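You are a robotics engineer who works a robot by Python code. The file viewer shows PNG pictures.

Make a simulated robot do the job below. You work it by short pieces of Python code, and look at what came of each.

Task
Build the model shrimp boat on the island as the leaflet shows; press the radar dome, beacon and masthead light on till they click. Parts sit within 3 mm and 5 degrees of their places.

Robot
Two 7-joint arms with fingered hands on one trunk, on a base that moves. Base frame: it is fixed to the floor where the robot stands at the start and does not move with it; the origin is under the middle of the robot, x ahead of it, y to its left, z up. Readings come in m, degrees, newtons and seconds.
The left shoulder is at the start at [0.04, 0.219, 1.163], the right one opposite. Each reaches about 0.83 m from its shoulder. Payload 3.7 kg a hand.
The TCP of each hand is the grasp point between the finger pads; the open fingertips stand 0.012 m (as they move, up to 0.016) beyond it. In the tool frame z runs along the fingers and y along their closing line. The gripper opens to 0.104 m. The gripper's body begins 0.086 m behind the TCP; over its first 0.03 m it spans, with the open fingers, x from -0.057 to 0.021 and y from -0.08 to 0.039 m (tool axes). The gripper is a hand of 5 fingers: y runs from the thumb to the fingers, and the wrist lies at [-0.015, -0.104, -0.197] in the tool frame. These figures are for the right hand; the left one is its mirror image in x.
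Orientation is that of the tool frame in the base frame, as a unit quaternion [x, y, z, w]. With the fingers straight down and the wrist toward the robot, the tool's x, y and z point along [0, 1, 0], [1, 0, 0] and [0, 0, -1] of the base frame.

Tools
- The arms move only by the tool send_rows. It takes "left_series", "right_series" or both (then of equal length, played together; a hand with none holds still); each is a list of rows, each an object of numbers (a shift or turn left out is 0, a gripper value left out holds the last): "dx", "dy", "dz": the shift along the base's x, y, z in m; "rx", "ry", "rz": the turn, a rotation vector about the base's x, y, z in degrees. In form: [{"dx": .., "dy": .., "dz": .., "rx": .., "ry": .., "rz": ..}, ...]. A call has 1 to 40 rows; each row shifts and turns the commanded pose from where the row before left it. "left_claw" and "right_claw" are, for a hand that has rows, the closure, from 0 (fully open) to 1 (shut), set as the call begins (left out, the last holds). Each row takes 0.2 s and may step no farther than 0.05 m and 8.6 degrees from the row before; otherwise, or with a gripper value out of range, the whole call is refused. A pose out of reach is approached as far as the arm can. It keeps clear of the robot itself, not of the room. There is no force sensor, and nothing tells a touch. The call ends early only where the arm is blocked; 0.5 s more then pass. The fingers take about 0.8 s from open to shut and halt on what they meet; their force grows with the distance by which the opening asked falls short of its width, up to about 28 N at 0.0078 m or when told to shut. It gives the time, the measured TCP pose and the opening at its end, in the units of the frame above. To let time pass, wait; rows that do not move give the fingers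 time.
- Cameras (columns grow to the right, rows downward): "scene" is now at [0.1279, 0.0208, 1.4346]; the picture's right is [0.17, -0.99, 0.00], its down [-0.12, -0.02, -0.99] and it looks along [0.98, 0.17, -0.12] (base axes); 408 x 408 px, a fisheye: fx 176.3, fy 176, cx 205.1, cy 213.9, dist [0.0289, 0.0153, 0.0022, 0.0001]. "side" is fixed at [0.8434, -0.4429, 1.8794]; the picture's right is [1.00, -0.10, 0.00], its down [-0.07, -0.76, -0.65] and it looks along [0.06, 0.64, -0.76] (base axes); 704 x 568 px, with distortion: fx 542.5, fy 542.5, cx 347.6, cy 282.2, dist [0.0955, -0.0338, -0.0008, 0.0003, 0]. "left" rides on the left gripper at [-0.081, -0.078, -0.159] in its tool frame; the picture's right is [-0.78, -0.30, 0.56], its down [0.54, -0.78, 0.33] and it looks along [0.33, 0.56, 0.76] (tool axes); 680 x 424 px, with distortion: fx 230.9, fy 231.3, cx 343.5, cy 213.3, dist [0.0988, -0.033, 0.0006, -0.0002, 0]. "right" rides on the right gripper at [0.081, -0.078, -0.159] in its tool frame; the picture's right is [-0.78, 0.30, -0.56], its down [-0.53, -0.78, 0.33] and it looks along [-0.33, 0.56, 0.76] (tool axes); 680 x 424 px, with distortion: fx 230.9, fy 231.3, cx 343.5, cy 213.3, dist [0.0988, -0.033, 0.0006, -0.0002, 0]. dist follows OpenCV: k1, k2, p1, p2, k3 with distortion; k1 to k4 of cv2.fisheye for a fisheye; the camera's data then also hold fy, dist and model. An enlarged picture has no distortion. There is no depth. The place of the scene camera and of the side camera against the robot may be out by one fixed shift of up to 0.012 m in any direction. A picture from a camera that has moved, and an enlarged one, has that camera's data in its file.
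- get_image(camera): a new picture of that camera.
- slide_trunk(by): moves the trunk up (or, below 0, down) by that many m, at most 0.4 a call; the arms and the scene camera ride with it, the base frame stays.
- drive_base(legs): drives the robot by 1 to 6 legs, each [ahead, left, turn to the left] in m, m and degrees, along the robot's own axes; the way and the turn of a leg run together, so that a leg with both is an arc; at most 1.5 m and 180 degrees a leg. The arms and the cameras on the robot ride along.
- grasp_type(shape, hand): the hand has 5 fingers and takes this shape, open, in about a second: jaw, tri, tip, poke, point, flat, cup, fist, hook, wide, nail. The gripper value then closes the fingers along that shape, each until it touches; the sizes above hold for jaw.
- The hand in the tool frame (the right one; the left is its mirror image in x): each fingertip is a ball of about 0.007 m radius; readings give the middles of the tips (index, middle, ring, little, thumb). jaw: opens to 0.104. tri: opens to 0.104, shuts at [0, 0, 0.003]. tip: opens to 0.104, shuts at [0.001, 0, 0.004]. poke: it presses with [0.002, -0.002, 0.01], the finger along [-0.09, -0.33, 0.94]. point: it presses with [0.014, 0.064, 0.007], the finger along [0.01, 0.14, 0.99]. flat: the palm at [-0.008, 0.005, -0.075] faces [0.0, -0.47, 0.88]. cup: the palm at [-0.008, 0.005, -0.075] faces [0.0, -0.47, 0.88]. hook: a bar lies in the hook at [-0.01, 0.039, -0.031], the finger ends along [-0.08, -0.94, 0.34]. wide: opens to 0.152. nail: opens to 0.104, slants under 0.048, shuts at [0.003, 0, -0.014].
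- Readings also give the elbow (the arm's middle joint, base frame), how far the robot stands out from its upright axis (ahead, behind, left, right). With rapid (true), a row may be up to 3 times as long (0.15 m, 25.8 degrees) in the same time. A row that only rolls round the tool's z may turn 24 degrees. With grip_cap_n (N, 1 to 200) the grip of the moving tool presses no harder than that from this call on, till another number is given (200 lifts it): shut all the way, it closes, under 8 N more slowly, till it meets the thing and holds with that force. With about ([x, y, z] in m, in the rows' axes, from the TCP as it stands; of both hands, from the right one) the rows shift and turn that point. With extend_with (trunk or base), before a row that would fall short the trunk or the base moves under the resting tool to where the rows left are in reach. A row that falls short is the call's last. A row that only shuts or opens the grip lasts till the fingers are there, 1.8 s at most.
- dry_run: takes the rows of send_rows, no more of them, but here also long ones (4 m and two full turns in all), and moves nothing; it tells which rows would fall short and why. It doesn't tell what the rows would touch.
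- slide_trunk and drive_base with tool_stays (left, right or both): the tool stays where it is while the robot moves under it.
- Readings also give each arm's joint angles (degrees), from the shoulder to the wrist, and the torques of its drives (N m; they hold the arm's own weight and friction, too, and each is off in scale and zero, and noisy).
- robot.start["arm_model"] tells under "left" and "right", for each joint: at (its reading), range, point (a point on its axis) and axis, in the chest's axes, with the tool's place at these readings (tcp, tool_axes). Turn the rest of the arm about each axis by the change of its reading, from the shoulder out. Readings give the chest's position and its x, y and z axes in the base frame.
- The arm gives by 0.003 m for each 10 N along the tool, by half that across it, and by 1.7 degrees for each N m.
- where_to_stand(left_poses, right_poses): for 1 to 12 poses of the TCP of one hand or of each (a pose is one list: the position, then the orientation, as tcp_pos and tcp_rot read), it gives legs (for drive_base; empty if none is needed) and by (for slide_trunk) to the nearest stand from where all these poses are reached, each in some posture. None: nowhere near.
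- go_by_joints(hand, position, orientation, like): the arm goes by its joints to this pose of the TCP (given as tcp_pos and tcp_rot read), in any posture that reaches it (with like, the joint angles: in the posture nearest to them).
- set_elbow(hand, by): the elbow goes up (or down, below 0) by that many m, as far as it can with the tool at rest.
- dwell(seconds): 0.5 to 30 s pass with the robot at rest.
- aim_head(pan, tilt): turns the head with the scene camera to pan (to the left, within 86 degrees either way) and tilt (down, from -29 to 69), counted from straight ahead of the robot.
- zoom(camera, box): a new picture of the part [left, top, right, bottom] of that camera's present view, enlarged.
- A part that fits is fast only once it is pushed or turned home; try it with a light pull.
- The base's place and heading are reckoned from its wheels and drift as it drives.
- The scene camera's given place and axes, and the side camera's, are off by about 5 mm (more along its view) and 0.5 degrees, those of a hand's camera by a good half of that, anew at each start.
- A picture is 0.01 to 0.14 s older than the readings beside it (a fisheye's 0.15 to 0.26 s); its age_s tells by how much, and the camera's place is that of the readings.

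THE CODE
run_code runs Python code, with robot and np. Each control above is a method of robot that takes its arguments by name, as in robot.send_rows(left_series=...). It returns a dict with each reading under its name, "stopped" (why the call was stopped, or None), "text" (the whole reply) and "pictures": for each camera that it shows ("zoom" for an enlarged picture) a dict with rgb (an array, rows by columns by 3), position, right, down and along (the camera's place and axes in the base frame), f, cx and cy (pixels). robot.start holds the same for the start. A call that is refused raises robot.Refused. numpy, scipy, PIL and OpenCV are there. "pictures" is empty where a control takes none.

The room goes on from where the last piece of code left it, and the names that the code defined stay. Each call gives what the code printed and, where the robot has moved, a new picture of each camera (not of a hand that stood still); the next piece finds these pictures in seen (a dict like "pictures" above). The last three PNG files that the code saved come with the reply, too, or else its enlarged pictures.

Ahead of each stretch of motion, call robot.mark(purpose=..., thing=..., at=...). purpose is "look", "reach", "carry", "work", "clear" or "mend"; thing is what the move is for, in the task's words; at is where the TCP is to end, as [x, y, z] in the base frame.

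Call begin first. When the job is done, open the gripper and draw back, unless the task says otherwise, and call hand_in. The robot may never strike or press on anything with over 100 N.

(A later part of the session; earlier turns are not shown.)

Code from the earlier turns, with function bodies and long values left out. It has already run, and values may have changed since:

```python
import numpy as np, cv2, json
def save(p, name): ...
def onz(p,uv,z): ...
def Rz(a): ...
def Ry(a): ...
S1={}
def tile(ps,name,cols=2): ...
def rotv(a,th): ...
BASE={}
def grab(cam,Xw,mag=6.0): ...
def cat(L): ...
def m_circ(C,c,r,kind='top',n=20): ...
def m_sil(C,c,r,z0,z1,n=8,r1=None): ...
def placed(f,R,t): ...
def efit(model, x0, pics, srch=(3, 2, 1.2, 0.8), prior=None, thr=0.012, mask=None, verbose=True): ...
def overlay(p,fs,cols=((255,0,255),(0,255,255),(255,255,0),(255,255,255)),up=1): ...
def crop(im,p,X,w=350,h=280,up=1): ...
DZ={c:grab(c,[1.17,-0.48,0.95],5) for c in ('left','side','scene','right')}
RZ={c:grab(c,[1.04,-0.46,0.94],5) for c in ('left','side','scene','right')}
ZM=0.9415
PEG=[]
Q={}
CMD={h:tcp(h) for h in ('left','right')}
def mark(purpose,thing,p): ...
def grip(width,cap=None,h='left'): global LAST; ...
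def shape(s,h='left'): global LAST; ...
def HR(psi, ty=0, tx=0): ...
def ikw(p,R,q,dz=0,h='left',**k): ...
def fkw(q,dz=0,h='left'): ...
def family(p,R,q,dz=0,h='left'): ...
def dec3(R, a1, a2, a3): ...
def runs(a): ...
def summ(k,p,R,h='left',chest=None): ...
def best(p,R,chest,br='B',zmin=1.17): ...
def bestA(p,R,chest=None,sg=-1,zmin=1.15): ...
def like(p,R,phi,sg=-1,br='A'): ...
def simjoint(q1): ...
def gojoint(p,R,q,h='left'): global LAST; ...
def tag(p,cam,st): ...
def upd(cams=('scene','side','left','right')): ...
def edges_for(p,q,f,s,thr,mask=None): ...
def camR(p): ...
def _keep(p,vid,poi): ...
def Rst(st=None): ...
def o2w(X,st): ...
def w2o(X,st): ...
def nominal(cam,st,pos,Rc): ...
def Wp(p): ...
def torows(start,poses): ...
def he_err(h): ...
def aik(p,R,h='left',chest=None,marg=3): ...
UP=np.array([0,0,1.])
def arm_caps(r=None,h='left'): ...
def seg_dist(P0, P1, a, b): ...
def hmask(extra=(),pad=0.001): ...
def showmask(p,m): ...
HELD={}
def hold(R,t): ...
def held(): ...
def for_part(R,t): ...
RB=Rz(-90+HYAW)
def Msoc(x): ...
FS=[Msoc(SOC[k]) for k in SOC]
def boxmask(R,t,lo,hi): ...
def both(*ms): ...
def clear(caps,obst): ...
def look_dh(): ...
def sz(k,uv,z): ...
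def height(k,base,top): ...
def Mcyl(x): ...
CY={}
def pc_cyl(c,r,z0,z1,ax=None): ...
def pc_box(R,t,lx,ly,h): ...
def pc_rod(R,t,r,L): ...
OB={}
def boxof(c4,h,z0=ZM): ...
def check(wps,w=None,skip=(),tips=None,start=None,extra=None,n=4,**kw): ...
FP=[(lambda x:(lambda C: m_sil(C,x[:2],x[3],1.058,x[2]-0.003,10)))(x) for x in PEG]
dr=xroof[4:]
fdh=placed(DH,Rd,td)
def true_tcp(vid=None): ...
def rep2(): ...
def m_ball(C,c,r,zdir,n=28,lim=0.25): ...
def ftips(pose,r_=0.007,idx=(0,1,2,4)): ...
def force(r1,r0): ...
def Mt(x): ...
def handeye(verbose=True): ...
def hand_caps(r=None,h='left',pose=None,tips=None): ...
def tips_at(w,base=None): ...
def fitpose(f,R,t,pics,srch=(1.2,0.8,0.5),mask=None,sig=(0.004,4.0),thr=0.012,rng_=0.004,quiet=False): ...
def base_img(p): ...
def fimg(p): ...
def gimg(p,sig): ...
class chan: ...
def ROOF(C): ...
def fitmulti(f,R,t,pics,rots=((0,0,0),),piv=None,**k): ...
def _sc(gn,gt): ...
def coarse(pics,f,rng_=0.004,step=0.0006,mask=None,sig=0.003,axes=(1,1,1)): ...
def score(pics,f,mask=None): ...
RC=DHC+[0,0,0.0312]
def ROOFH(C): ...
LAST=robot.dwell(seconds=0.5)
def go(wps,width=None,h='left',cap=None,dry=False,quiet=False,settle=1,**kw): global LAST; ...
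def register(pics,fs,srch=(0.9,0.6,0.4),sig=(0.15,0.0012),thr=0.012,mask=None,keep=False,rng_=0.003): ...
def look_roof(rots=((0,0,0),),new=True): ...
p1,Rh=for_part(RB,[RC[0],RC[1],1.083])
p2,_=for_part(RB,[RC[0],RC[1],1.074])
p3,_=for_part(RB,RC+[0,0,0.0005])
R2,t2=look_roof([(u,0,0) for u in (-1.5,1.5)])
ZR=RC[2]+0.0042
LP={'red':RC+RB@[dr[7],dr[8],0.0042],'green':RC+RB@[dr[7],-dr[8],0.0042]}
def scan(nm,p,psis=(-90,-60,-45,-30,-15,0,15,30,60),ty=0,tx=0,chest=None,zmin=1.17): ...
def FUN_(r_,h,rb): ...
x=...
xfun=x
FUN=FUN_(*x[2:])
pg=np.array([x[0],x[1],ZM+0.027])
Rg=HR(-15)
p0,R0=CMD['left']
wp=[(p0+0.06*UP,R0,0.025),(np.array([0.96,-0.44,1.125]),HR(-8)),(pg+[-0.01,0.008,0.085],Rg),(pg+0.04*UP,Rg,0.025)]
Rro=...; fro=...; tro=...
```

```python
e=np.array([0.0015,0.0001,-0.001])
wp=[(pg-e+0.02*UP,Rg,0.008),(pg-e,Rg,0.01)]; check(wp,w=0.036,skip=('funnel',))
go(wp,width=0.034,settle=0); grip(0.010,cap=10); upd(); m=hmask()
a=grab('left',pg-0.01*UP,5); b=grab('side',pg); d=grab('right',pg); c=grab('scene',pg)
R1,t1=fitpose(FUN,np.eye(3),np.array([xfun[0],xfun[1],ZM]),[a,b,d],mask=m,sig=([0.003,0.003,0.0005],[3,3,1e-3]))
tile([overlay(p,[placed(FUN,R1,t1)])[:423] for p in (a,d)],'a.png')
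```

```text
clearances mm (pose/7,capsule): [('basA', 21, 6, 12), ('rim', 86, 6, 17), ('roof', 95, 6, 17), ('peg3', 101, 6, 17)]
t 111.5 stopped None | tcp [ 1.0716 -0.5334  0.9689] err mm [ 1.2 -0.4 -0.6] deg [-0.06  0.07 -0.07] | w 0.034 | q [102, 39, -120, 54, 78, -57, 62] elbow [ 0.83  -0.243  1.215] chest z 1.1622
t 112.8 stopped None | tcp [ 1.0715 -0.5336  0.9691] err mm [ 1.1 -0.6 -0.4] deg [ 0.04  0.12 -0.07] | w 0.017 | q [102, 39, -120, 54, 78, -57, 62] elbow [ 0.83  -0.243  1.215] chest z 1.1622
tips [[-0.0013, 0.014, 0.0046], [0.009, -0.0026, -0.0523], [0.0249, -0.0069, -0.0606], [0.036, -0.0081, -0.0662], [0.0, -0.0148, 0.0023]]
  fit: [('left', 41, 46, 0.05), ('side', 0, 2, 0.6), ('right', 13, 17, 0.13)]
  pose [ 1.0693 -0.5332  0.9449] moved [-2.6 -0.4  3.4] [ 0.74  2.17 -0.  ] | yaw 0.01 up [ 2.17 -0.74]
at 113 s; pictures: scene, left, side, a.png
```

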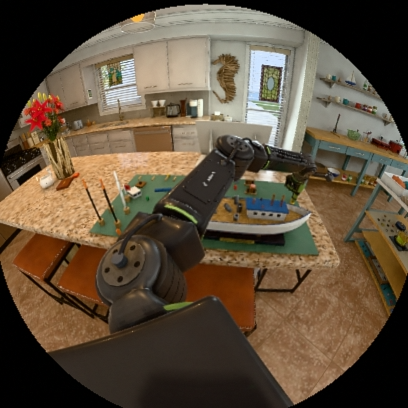

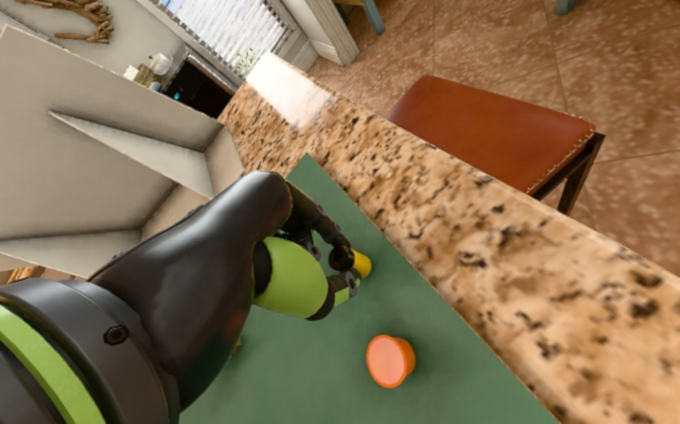

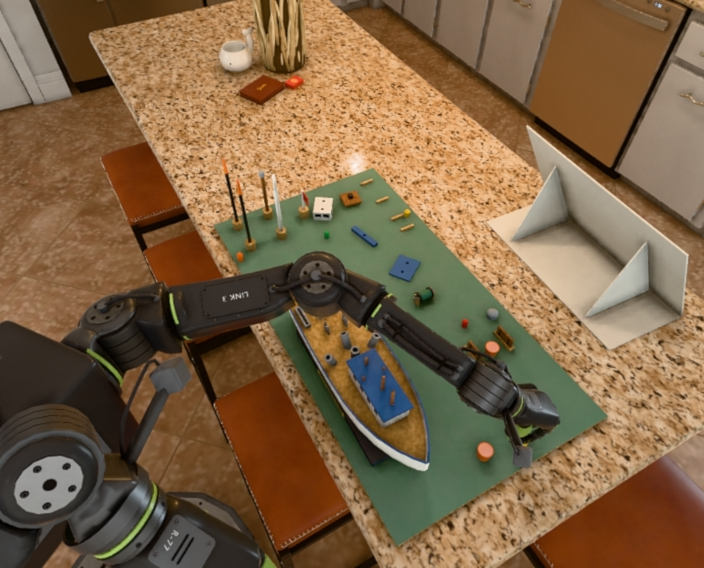

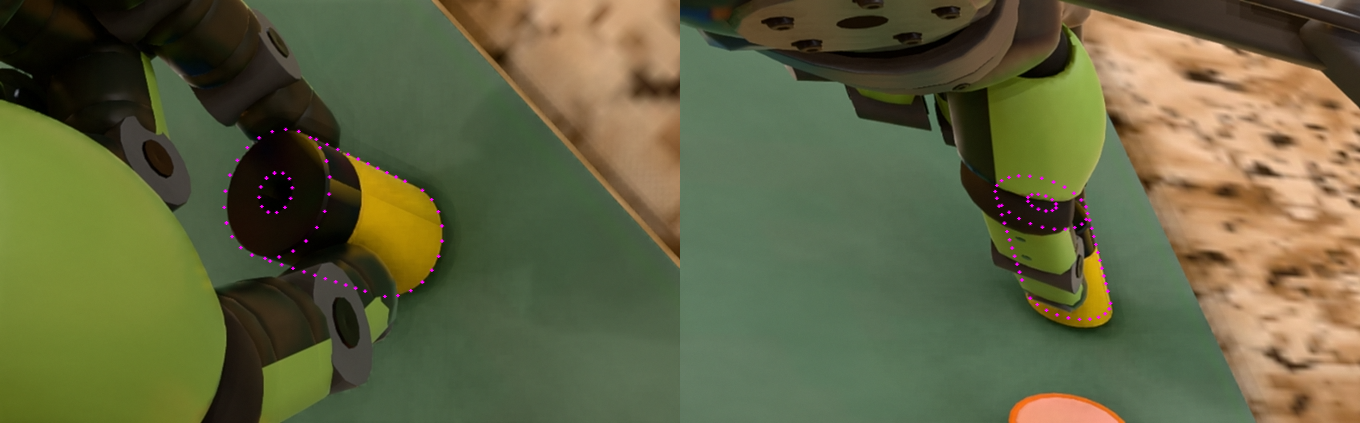

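```python
ONMAT=([0.003,0.003,1e-6],[1.5,1.5,1e-4])
R1,t1=fitpose(FUN,np.eye(3),np.array([xfun[0],xfun[1],ZM]),[a],mask=m,sig=ONMAT)
hold(np.eye(3),np.array([t1[0],t1[1],ZM])); del OB['funnel']; ZR=1.0602
FP=[(lambda x:(lambda C: m_sil(C,x[:2],x[3],1.062,x[2]-0.003,8)))(x) for x in PEG]
tgt=np.array([PEG[0][0],PEG[0][1],ZR]); p0,R0=CMD['left']
ph,Rh=for_part(np.eye(3),[tgt[0],tgt[1],PEG[0][2]+0.005]); pe,_=for_part(np.eye(3),tgt)
def part_caps(r_,h_): 
    return [(HELD['t']+HELD['R']@[0,0,r_],HELD['t']+HELD['R']@[0,0,max(r_,h_-r_)],r_*1.2)]
wp=[(p0+0.04*UP,R0,0.02),(p0+[-0.04,0.06,0.14],R0),(ph+[0.05,0.0,0.035],Rh),(ph+[0.004,0,0.022],Rh),(ph,Rh,0.01)]
check(wp,extra=part_caps(0.01,0.034)); check([(pe,Rh)],start=(ph,Rh),w=0.03)
def look_part(f,static,pts,cams=('left','side','scene'),rots=((0,0,0),),sig=(0.002,[3,3,1e-4]),r_=0.01,h_=0.03,new=True,mag=5,show=('left','scene'),up=2,piv=None,rng_=0.003):
    if new: upd()
    R1,t1=held(); m=hmask(); mb=hmask(extra=[(t1,t1+R1@[0,0,h_],r_+0.002)]); ps={}; X=t1+R1@[0,0,min(h_/3,0.01)]
    for c in cams:
        ps[c]=grab(c,X,mag if c in('left','right') else 6)
        if c!='side': register([ps[c]]+[grab(c,P,3 if c!='scene' else 6) for P in pts],static,mask=mb)
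    pp=CMD['left'][0]-0.003*UP if piv is None else piv
    R2,t2=fitmulti(f,R1,t1,list(ps.values()),rots=rots,piv=pp,mask=m,sig=sig,rng_=rng_) if len(rots)>1 else fitpose(f,R1,t1,list(ps.values()),mask=m,sig=sig,rng_=rng_)
    ims=[]
    for c in show:
        u=1 if c=='left' else up; ims.append(crop(overlay(ps[c],[placed(f,R2,t2),lambda C:cat([g(C) for g in static])],up=u),ps[c],X,470,400,u))
    tile(ims,'a.png',3); return R2,t2
if go(wp+[(pe,Rh)],dry=True):
    mark('carry','funnel',pe); go(wp,settle=2)
    R2,t2=look_part(FUN,FP+[fro]+FS,[[0.877,-0.39,1.06],[0.86,-0.28,1.05]],r_=0.01,h_=0.034,show=('left','side','scene'),rots=[(0,0,0),(4,0,0),(-4,0,0)]); print('off mm',1000*(t2-PEG[0][:3]))
```

```text
fit: [('left', 42, 44, 0.04)]
  pose [ 1.0709 -0.5323  0.9415] moved [-1.   0.6  0. ] [ 0.46  2.87 -0.  ] | yaw 0.01 up [ 2.87 -0.46]
  clearances mm (pose/43,capsule): [('peg1', 3, 42, 19), ('roof', 22, 42, 19), ('dh', 26, 42, 19), ('lp_green', 26, 42, 19)]
  clearances mm (pose/2,capsule): [('peg1', 12, 1, 1), ('lp_red', 14, 1, 1), ('roof', 16, 1, 1), ('dh', 20, 1, 1)]
16 every row is in reach
t 116.5 stopped None | tcp [ 0.8781 -0.3241  1.1107] err mm [ 0.9  0.7 -1.1] deg [0.18 0.34 0.09] | w 0.017 | q [143, 80, -118, 126, 74, -99, 77] elbow [ 0.813 -0.009  1.223] chest z 1.1642
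  reg ('left', 26) inl 291/316 things seemed off by [ 0.  -0.1  0.4] rot [ 0.03 -0.   -0.04]
  reg ('scene', 26) inl 744/797 things seemed off by [-0.7 -0.3  0.3] rot [-0.   -0.03  0.03]
  scores [0.65, 0.65, 0.64]
  fit: [('left', 42, 44, 0.06), ('side', 44, 48, 0.11), ('scene', 30, 33, 0.22)]
  pose [ 0.8773 -0.3231  1.0836] moved [-0. -0.  0.] [-0.04  0.02  0.  ] | yaw -0.10 up [ 3.27 -0.54]
off mm [-0.3871  1.0324  4.7581]
at 117 s; pictures: scene, left, side, a.png
```

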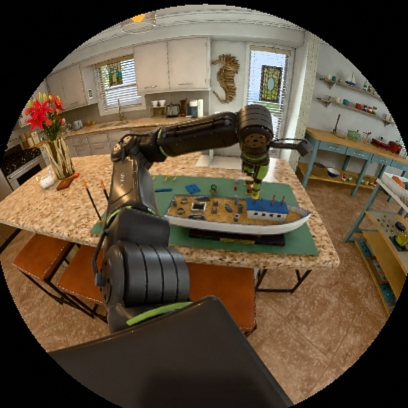

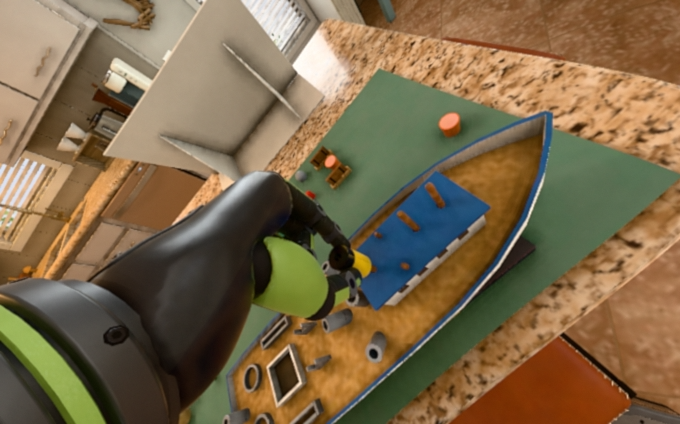

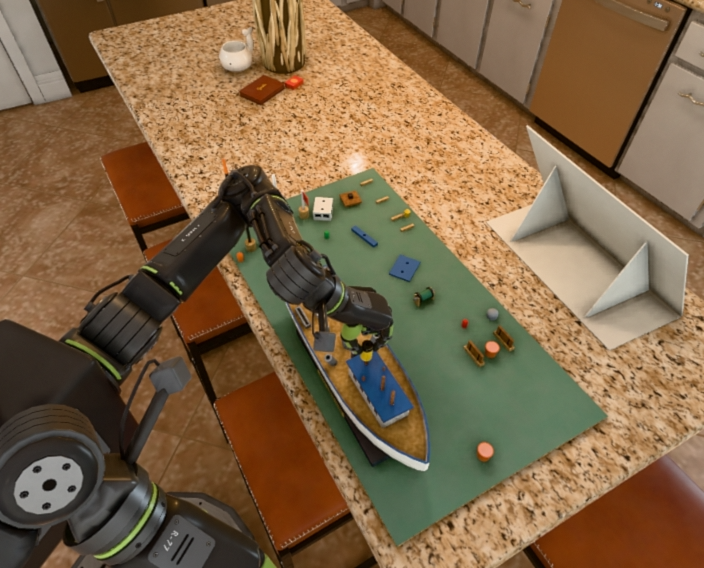

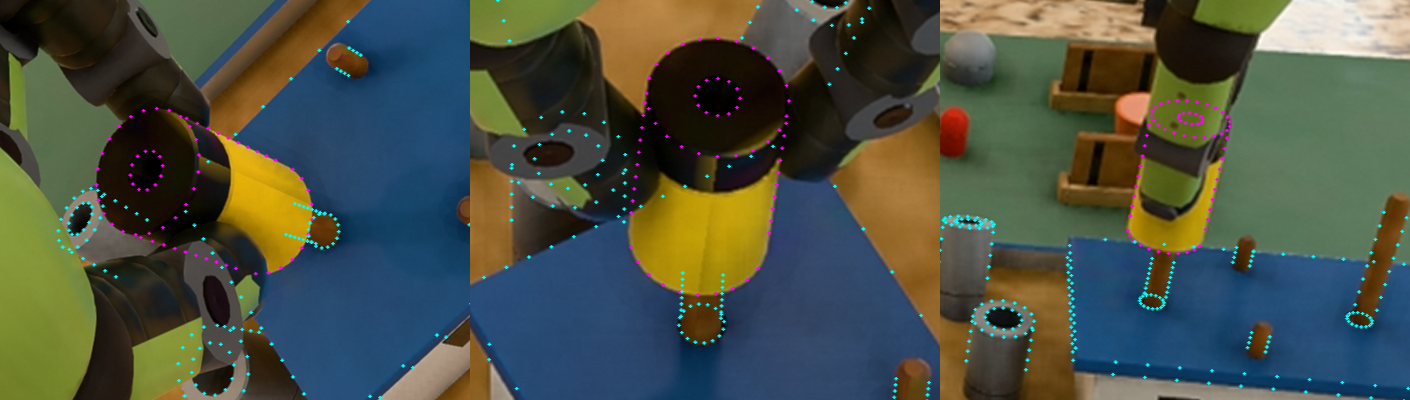

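```python
def upright(R):
    # smallest turn that stands the part's axis upright
    z=R[:,2]; ax=np.cross(z,UP); s=np.linalg.norm(ax); return (rotv(ax/s,np.arctan2(s,z[2])) if s>1e-9 else np.eye(3))@R
hold(R2,t2); Ru=upright(R2)
p1,Rh=for_part(Ru,[tgt[0],tgt[1],PEG[0][2]+0.002]); p2,_=for_part(Ru,[tgt[0],tgt[1],PEG[0][2]-0.006])
go([(p1,Rh,0.002),(p2,Rh,0.003)],w=2,settle=2)
R2,t2=look_part(FUN,FP+[fro]+FS,[[0.877,-0.39,1.06],[0.86,-0.28,1.05]],r_=0.01,h_=0.034,show=('left','side','scene')); print('off mm',1000*(t2-PEG[0][:3]))
```

```text
t 118.4 stopped None | tcp [ 0.8751 -0.3271  1.1   ] err mm [-0.9 -1.5 -1. ] deg [0.23 0.29 0.09] | w 0.0149 | q [142, 81, -118, 130, 70, -99, 80] elbow [ 0.812 -0.009  1.219] chest z 1.1642
  reg ('left', 27) inl 288/303 things seemed off by [-0.4  0.3  1. ] rot [-0.02 -0.    0.09]
  reg ('scene', 27) inl 688/727 things seemed off by [-0.5 -0.1  0.2] rot [-0.01 -0.03  0.05]
  fit: [('left', 34, 37, 0.05), ('side', 41, 47, 0.12), ('scene', 18, 22, 0.17)]
  pose [ 0.8781 -0.3243  1.0726] moved [ 0.4 -0.2 -0.2] [ 2.98 -1.85 -0.  ] | yaw -0.16 up [-1.85 -2.98]
off mm [ 0.4366 -0.2091 -6.1621]
at 118 s; pictures: scene, left, side, a.png
```

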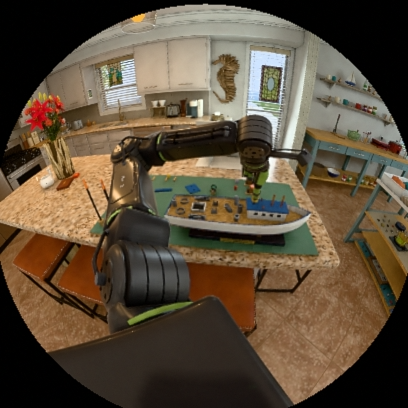

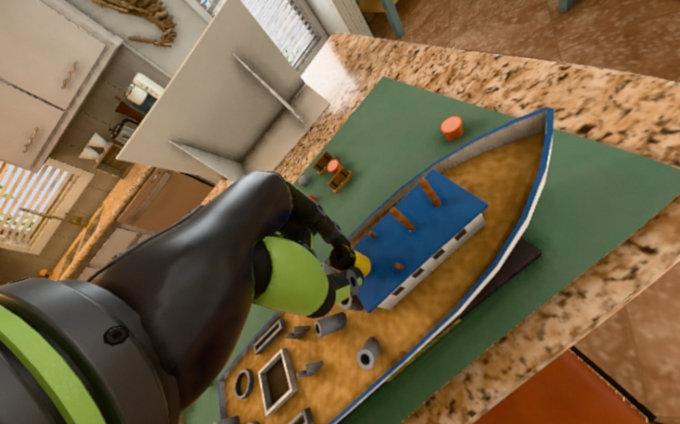

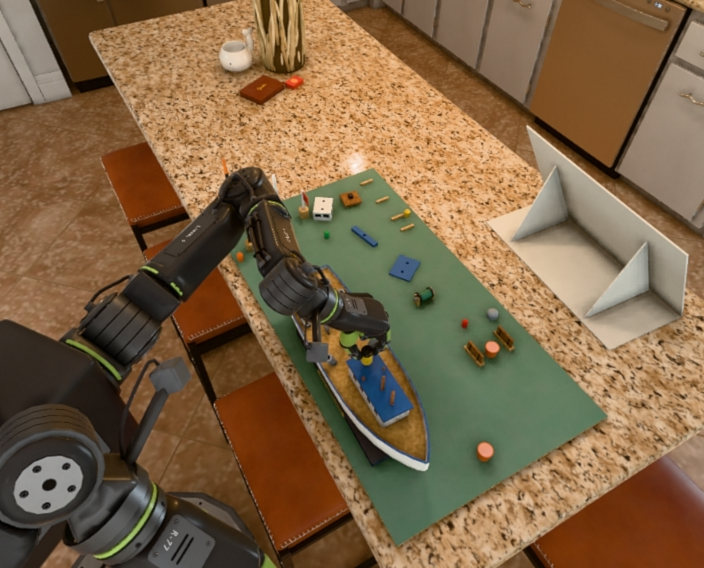

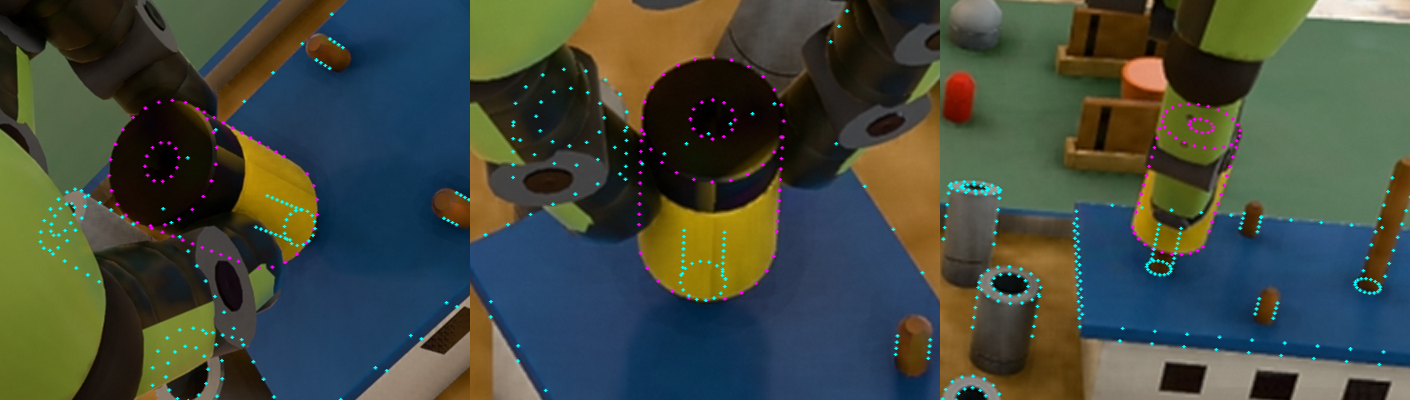

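```python
p0,R0=CMD['left']; top=t2+0.024*R2[:,2]; dxy=np.r_[tgt[:2]-top[:2],0]; dz=ZR+0.0005-t2[2]; print(dxy,dz)
go([(p0+dxy+[0,0,-0.003],R0,0.002),(p0+dxy+[0,0,dz],R0,0.004)],settle=1)
p0,R0=CMD['left']; mark('clear','funnel',p0+0.04*UP); grip(0.030,cap=10)
OB['funnel']=pc_cyl(tgt,0.0098,ZR,ZR+0.0344); ffun=placed(FUN,np.eye(3),tgt)
def LIGHT_(r_,h1,h,rt): return lambda C: cat([m_circ(C,(0,0,0),r_,'bottom',24),m_sil(C,(0,0),r_,0.0005,h1,10),m_circ(C,(0,0,h1),r_,'back',20),m_circ(C,(0,0,h),rt,'back',12)])
c=CY['red']; pg=np.array([c[0],c[1],ZM+0.0145]); Rg=HR(-10)
wp=[(p0+0.035*UP,R0,0.018),(np.array([0.98,-0.31,1.12]),Rg),(pg+[-0.02,0,0.10],Rg),(pg+0.03*UP,Rg,0.025)]
check(wp); check([(pg,Rg)],start=wp[-1][:2],w=0.026)
if go(wp+[(pg,Rg)],dry=True):
    mark('reach','red light',pg); go(wp,width=0.026,settle=2); upd(); m=hmask()
    a=grab('left',pg-0.005*UP,6); b=grab('side',tgt+0.015*UP); c_=grab('scene',tgt+0.015*UP); register([c_],FP[1:]+[fro]+FS,mask=m)
    fitpose(FUN,np.eye(3),tgt,[b,c_],mask=m,sig=(0.002,[2,2,1e-4]),rng_=0.002)
    tile([a,crop(overlay(c_,[ffun],up=2),c_,tgt,470,400,2)],'a.png')
```

```text
[0.0003 0.0015 0.    ] -0.011946259975662787
t 120.3 stopped None | tcp [ 0.8762 -0.3242  1.0883] err mm [-0.1 -0.1 -0.7] deg [0.19 0.14 0.09] | w 0.0148 | q [140, 82, -119, 131, 68, -98, 81] elbow [ 0.811 -0.002  1.21 ] chest z 1.1642
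t 121.6 stopped None | tcp [ 0.8752 -0.3237  1.088 ] err mm [-1.1  0.4 -1. ] deg [0.19 0.14 0.09] | w 0.0314 | q [140, 82, -119, 131, 68, -98, 81] elbow [ 0.811 -0.002  1.21 ] chest z 1.1642
tips [[0.0, 0.0217, 0.0038], [0.0082, -0.0059, -0.0488], [0.0257, -0.0064, -0.0577], [0.0366, -0.0084, -0.064], [0.0001, -0.0231, 0.0029]]
  clearances mm (pose/37,capsule): [('funnel', 3, 0, 1), ('peg1', 13, 0, 1), ('red', 18, 36, 1), ('lp_red', 20, 0, 1)]
  clearances mm (pose/2,capsule): [('red', 6, 1, 12), ('dome', 20, 1, 1), ('door2', 30, 1, 0), ('door2_stand', 34, 1, 1)]
15 every row is in reach
t 124.9 stopped None | tcp [ 1.1401 -0.2803  0.9852] err mm [-0.3 -0.6 -0.8] deg [-0.02  0.22  0.12] | w 0.0255 | q [117, 75, -124, 71, 73, -57, 47] elbow [ 0.832 -0.052  1.204] chest z 1.1608
  reg ('scene', 28) inl 301/318 things seemed off by [-0.1 -0.  -0. ] rot [-0.01 -0.03  0.  ]
  fit: [('side', 64, 67, 0.13), ('scene', 63, 67, 0.19)]
  pose [ 0.8772 -0.3242  1.0615] moved [-0.5 -0.1  1.3] [-0.27  0.6   0.  ] | yaw -0.00 up [0.6  0.27]
at 125 s; pictures: scene, left, side, a.png
```

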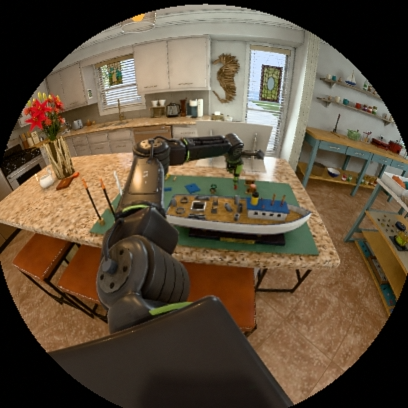

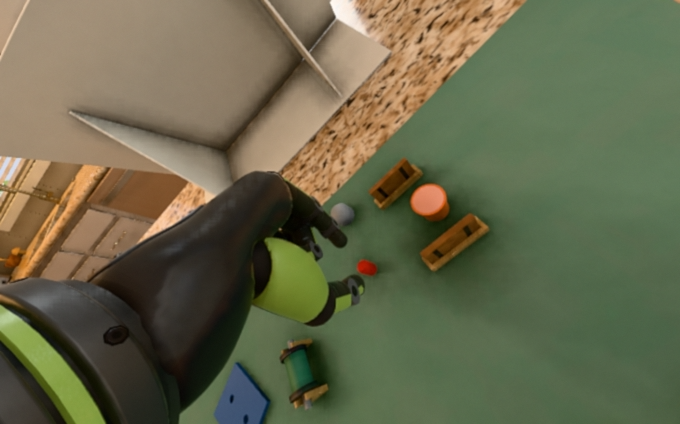

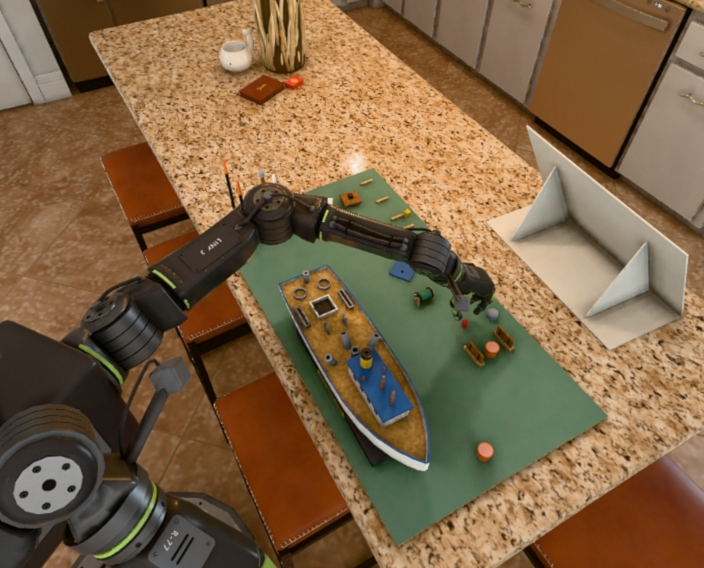

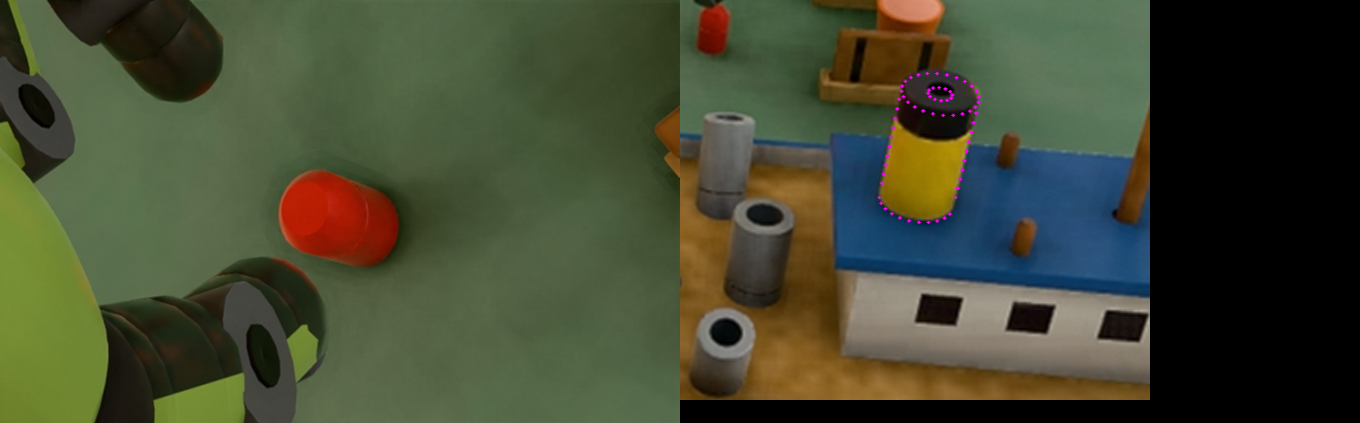

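```python
sb=grab('side',pg-0.005*UP); sc_=grab('scene',pg-0.005*UP)
x=efit(lambda x:placed(LIGHT_(*x[2:]),np.eye(3),np.array([x[0],x[1],ZM])),[1.1405,-0.2797,0.0058,0.015,0.0186,0.0035],[sb,sc_,S1['door'],Q['door']['scene']],srch=(1,0.6,0.4),mask=m); print(x)
fl=placed(LIGHT_(*x[2:]),np.eye(3),np.array([x[0],x[1],ZM])); register([a],[fl],mask=m)
x=efit(lambda x:placed(LIGHT_(*x[2:]),np.eye(3),np.array([x[0],x[1],ZM])),x,[sb,sc_,S1['door'],a],srch=(0.6,0.4),mask=m); print(x); LIGHT=LIGHT_(*x[2:]); xl=x
fl=placed(LIGHT,np.eye(3),np.array([x[0],x[1],ZM])); register([a],[fl],mask=m); e=rep2()
pg=np.array([x[0],x[1],ZM+0.0145]); im=overlay(a,[fl])
go([(pg-e+0.015*UP,Rg,0.008),(pg-e,Rg,0.008)],settle=0); grip(0.002,cap=8); upd(); m=hmask()
a=grab('left',pg-0.005*UP,6); b=grab('side',pg); c_=grab('scene',pg)
R1,t1=fitpose(LIGHT,np.eye(3),np.array([x[0],x[1],ZM]),[a],mask=m,sig=ONMAT)
tile([im,overlay(a,[placed(LIGHT,R1,t1)])],'a.png')
```

```text
fit: [('side', 48, 48, 0.07), ('scene', 47, 47, 0.28), ('side', 48, 48, 0.08), ('scene', 46, 47, 0.21)]
[ 1.1405 -0.2796  0.0058  0.0153  0.0162  0.0052]
  reg ('left', 28) inl 39/44 things seemed off by [-0.3  0.7  1.1] rot [-0.  0. -0.]
  fit: [('side', 48, 48, 0.07), ('scene', 47, 47, 0.33), ('side', 48, 48, 0.07), ('left', 43, 45, 0.09)]
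[ 1.1406 -0.2796  0.0058  0.0152  0.0161  0.0053]
  reg ('left', 28) inl 43/45 things seemed off by [-0.2  0.8  0.9] rot [-0.  0. -0.]
  true tcp [ 1.1404 -0.2811  0.9843] minus cmd [-0.1 -1.4 -1.7] [-0.02  0.22  0.12]
t 126.4 stopped None | tcp [ 1.1408 -0.2779  0.9559] err mm [ 0.2  0.3 -1.8] deg [-0.02  0.22  0.12] | w 0.0255 | q [112, 75, -124, 71, 72, -53, 49] elbow [ 0.834 -0.051  1.199] chest z 1.1608
t 127.9 stopped None | tcp [ 1.1408 -0.2778  0.956 ] err mm [ 0.1  0.4 -1.7] deg [-0.02  0.22  0.12] | w 0.0093 | q [112, 75, -124, 71, 72, -53, 49] elbow [ 0.834 -0.051  1.199] chest z 1.1608
tips [[-0.0012, 0.0098, 0.0038], [0.0078, -0.003, -0.0515], [0.0256, -0.0069, -0.0584], [0.0367, -0.008, -0.0646], [-0.0001, -0.0115, 0.0036]]
  fit: [('left', 16, 16, 0.07)]
  pose [ 1.1404 -0.2802  0.9415] moved [-0.1 -0.6  0. ] [-1.25  2.96  0.  ] | yaw -0.03 up [2.96 1.25]
at 128 s; pictures: scene, left, side, a.png
```

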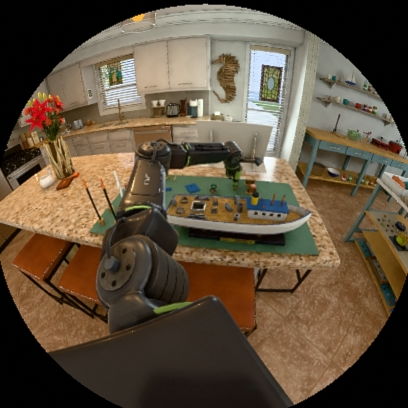

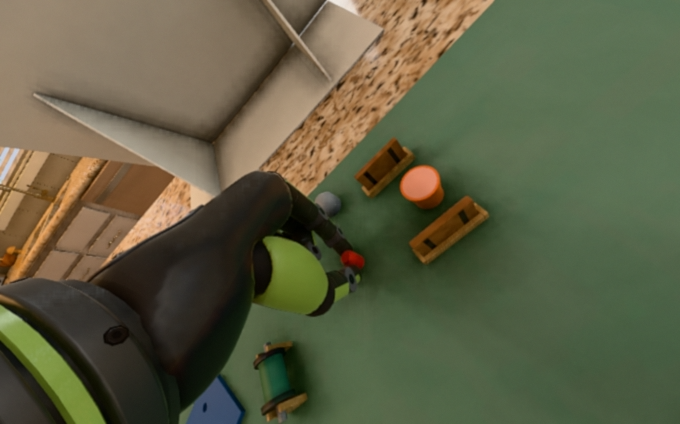

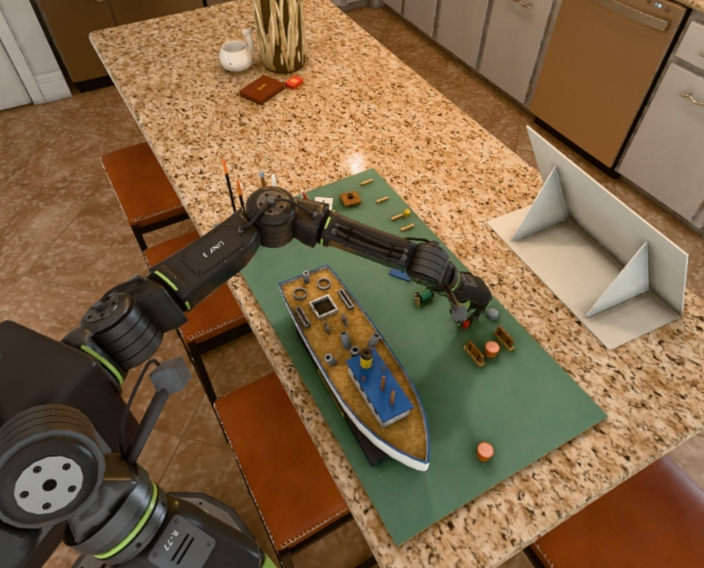

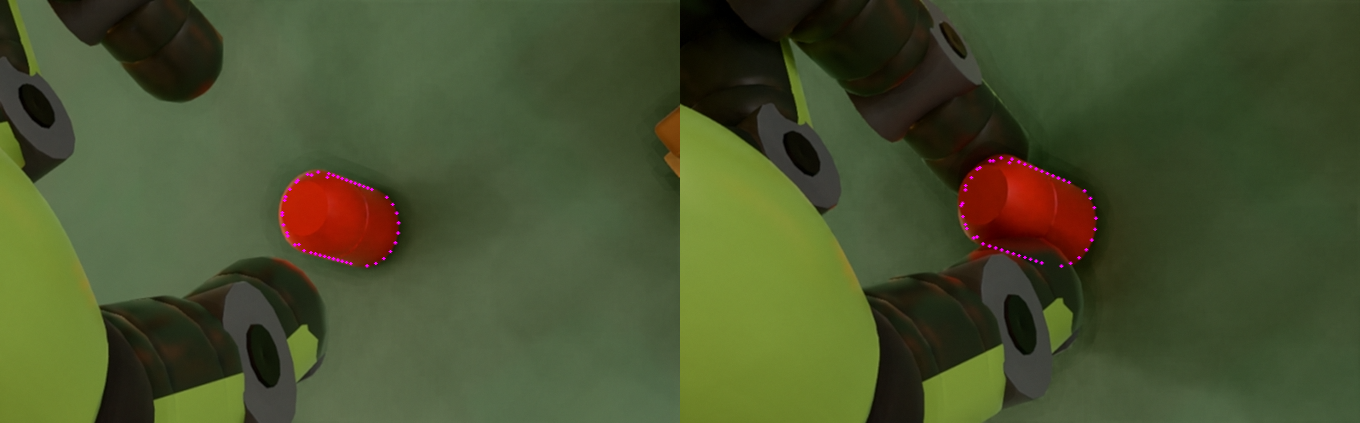

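```python
hold(R1,t1); del OB['red']
LP={'red':tro+Rro@[dr[7],dr[8],0.0042],'green':tro+Rro@[dr[7],-dr[8],0.0042]}; print(LP)
tgt=np.r_[LP['red'][:2],ZR]; Ru=Rz(12)@upright(R1); p0,R0=CMD['left']
ph,Rh=for_part(Ru,tgt+0.0145*UP); pe,_=for_part(Ru,tgt)
wp=[(p0+0.04*UP,R0,0.02),(p0+[-0.06,-0.015,0.13],R0),(ph+[0.06,0.0,0.035],Rh),(ph+[0.004,0,0.028],Rh),(ph,Rh,0.012)]
check(wp,extra=part_caps(0.006,0.018)); check([(pe,Rh)],start=(ph,Rh),w=0.02)
STAT=FP[1:]+[fro,ffun]+FS
if go(wp+[(pe,Rh)],dry=True):
    mark('carry','red light',pe); go(wp,settle=2)
    R2,t2=look_part(LIGHT,STAT,[[0.877,-0.39,1.06],[0.86,-0.28,1.05]],r_=0.006,h_=0.018,show=('left','side','scene'),mag=6); print('off mm',1000*(t2-tgt))
```

```text
{'red': array([ 0.8976, -0.3494,  1.0603]), 'green': array([ 0.8582, -0.3492,  1.0606])}
  clearances mm (pose/40,capsule): [('lp_red', 4, 39, 19), ('funnel', 7, 39, 12), ('roof', 14, 39, 19), ('peg1', 16, 39, 12)]
  clearances mm (pose/1,capsule): [('roof', 4, 0, 12), ('funnel', 7, 0, 12), ('lp_red', 7, 0, 12), ('dh', 8, 0, 12)]
15 every row is in reach
t 131.8 stopped None | tcp [ 0.8987 -0.3489  1.0896] err mm [ 2.  -0.9 -1.4] deg [ 0.14  0.49 -0.15] | w 0.0 | q [131, 70, -114, 120, 70, -105, 96] elbow [ 0.825 -0.062  1.246] chest z 1.1628
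  reg ('left', 30) inl 344/425 things seemed off by [-0.5  0.4  2. ] rot [-0.02 -0.1  -0.17]
  reg ('scene', 30) inl 779/904 things seemed off by [-0.8  0.   0.5] rot [0.03 0.03 0.03]
  fit: [('left', 3, 3, 0.0), ('side', 1, 1, 0.07), ('scene', 10, 11, 0.21)]
  pose [ 0.9001 -0.3482  1.0737] moved [ 2.5  1.3 -1. ] [ 1.11 -0.99  0.  ] | yaw 11.99 up [-0.99 -1.11]
off mm [ 2.4569  1.2731 13.5104]
at 132 s; pictures: scene, left, side, a.png
```

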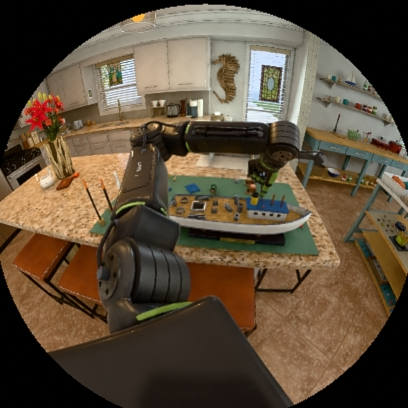

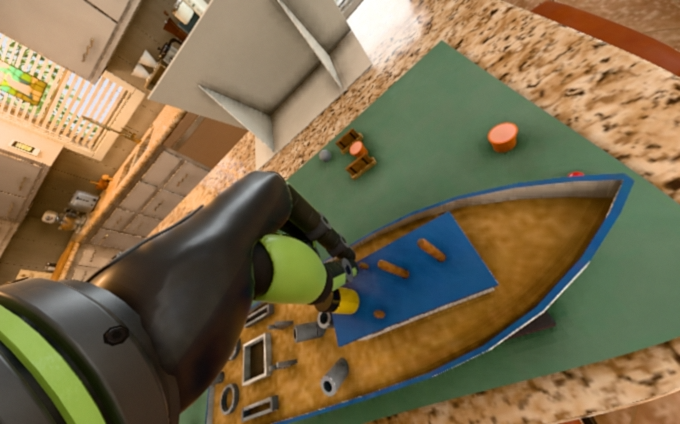

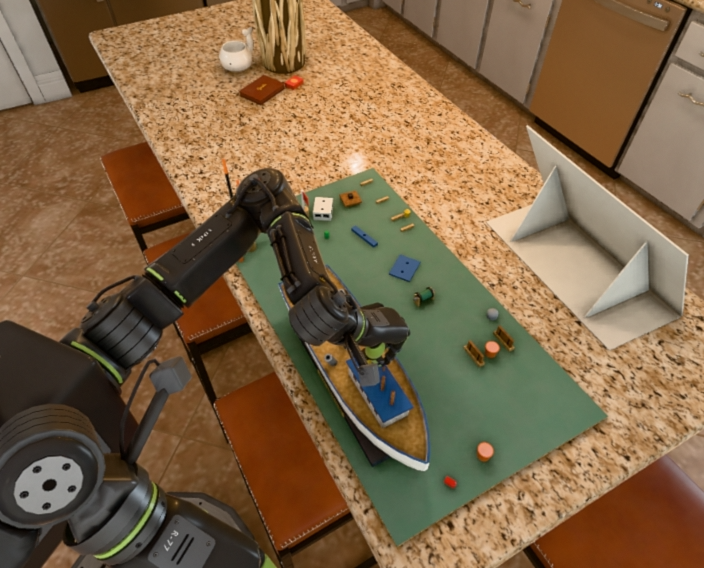

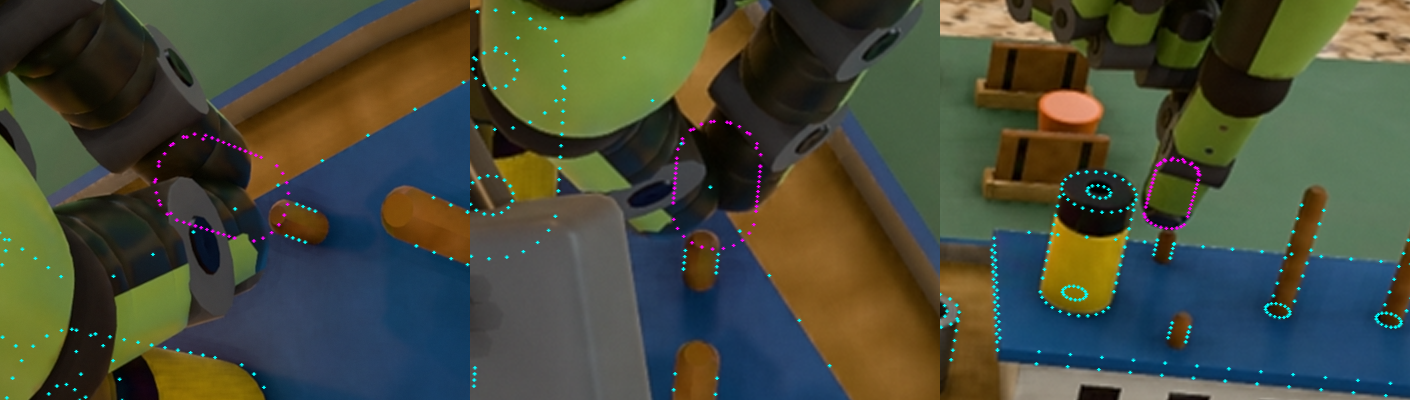

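```python
X=onz(Wp(BASE['side']),(450,482),ZM+0.006); print(X)
b=grab('side',X); d=grab('right',X); c=grab('scene',X); a=grab('left',X)
tile([crop(cv2.resize(p['rgb'],None,fx=2,fy=2,interpolation=cv2.INTER_CUBIC),p,X,470,400,2) for p in (b,d,a)],'a.png',3)
```

```text
[ 0.9246 -0.5302  0.9475]
at 132 s; pictures: a.png
```

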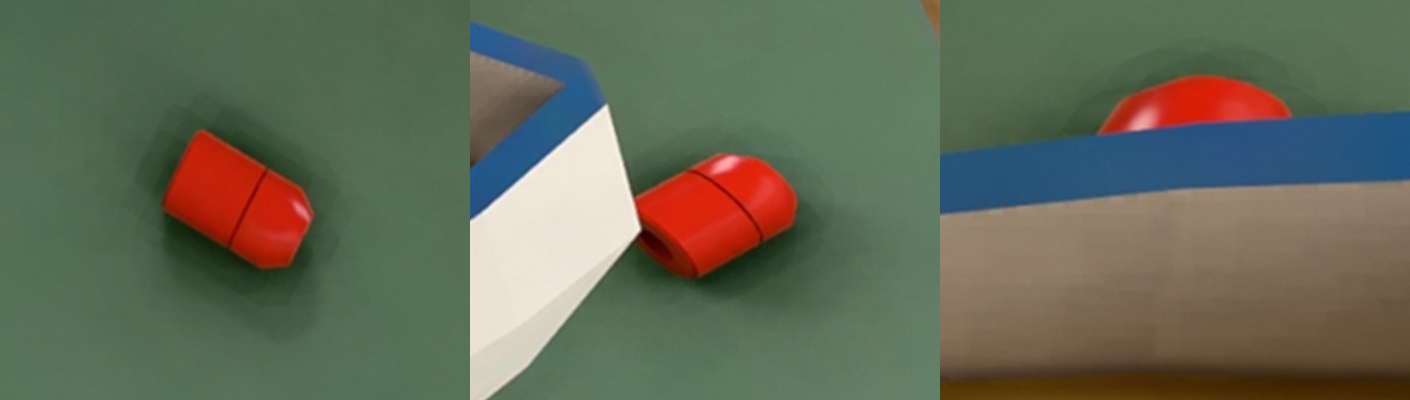

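```python
def LIGHT(C): return cat([m_circ(C,(0,0,0),0.0058,'bottom',24),m_sil(C,(0,0),0.0058,0.0005,0.015,10),m_circ(C,(0,0,0.0152),0.0058,'back',20),m_circ(C,(0,0,0.0108),0.0058,'front',12),m_circ(C,(0,0,0.0187),0.0034,'top',12)])
def lying(x): 
    R=Rz(np.degrees(x[2]))@Ry(90); return R,np.array([x[0],x[1],ZM+0.0058])-0.0093*R[:,2]
register([d,grab('right',[0.9,-0.42,1.06])],[fro,fdh]+FP[1:],mask=hmask())
xr_=efit(lambda x:placed(LIGHT,*lying(x)),[0.9246,-0.5302,np.radians(-64)],[b],srch=(1.5,1,0.6,0.4)); print(xr_,np.degrees(xr_[2]))
tile([crop(overlay(p,[placed(LIGHT,*lying(xr_))],up=2),p,X,470,400,2) for p in (b,d)],'a.png',3)
psi=np.degrees(xr_[2])+90; P=np.array([xr_[0],xr_[1],ZM+0.01])
for ty in (0,10,20,30,40): summ('pick %d'%ty,P,HR(psi,ty)); print('      ',best(P,HR(psi,ty),None,'A',1.1))
for ty in (0,-10,-20,-30): summ('pick2 %d'%ty,P,HR(psi-180,ty))
for ps in (-90,-60,-30,0): print(ps,[best(np.array([1.03,-0.46,0.955]),HR(ps,ty),None,'A',1.12) for ty in (-40,-50)])
```

```text
reg ('right', 30) inl 33/36 things seemed off by [-0.  -0.8 -0.1] rot [ 0.03  0.01 -0.04]
  fit: [('side', 42, 48, 0.05)]
[ 0.9252 -0.5306 -1.0734] -61.498729882358234
pick 0      d=0.518 | A+ -102..-42 | A- -102..-42
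        23@ -63
pick 10     d=0.552 | A+ -93..-39 | A- -93..-39
        20@ -57
pick 20     d=0.586 | A+ -87..-39 39..66 114..120 | A- -87..-39 60..66 114..120
        15@ -51
pick 30     d=0.619
          --   
pick 40     d=0.650
          --   
pick2 0     d=0.606 | A+ -120..-39 36..105 | A- -120..-54 36..105
pick2 -10   d=0.637
pick2 -20   d=0.667
pick2 -30   d=0.696
-90 ['   --   ', '   --   ']
-60 [' 32@ -99', '   --   ']
-30 [' 62@ -93', ' 35@ -87']
0 [' 48@ -90', ' 48@ -87']
at 132 s; pictures: a.png
```

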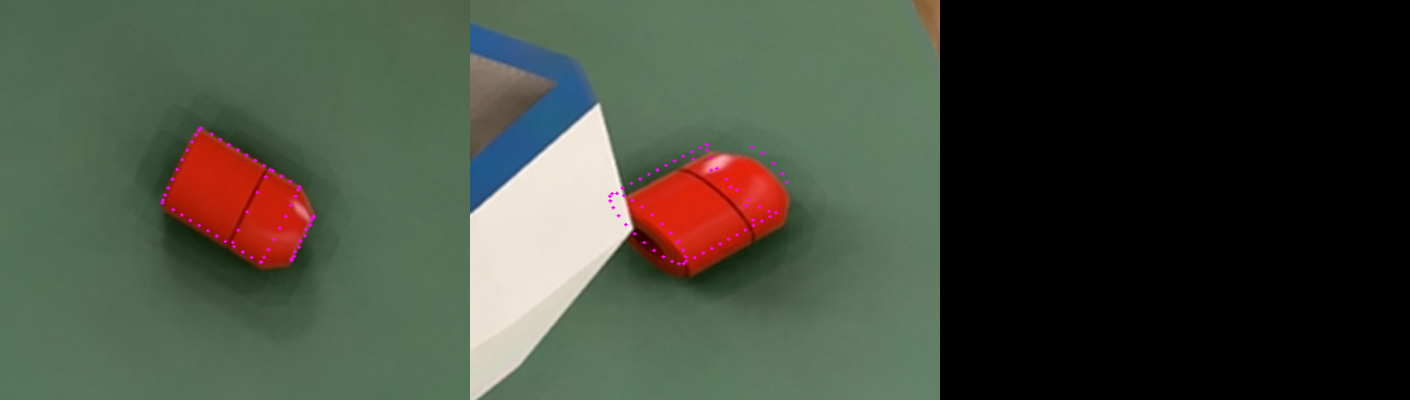

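```python
upd()
save(BASE['side'],'a.png'); 
tile([BASE['left'],BASE['right']],'b.png',1)
Xl=np.array([0.9252,-0.5306,ZM+0.006])
ps=[grab('side',Xl,6),grab('scene',Xl,6),grab('right',Xl,6),grab('left',Xl,6)]
tile(ps,'c.png',2)
print({k:LAST[k] for k in LAST if k.startswith('left')})
```

```text
{'left_tcp_pos': [0.9907, 0.1335, 1.0796], 'left_tcp_rot': [0.592, 0.806, 0.026, -0.001], 'left_gripper_width': 0.0, 'left_shape': 'tip', 'left_fingertips': [[-0.002, 0.0033, 0.0042], [0.0087, -0.0034, -0.0541], [0.0249, -0.0064, -0.0615], [0.0358, -0.0069, -0.0669], [0.0009, -0.0061, 0.0028]], 'left_joint angles': [130.8, 69.8, -114.3, 120.4, 69.5, -104.9, 96.3], 'left_joint torques': [7.59, -7.24, 4.19, -2.14, -0.61, 0.19, 0.02], 'left_elbow': [0.8395, 0.3945, 1.2386], "left joints allow a turn about the tool's z of": [220.0, -90.0]}
at 132 s; pictures: a.png, b.png, c.png
```

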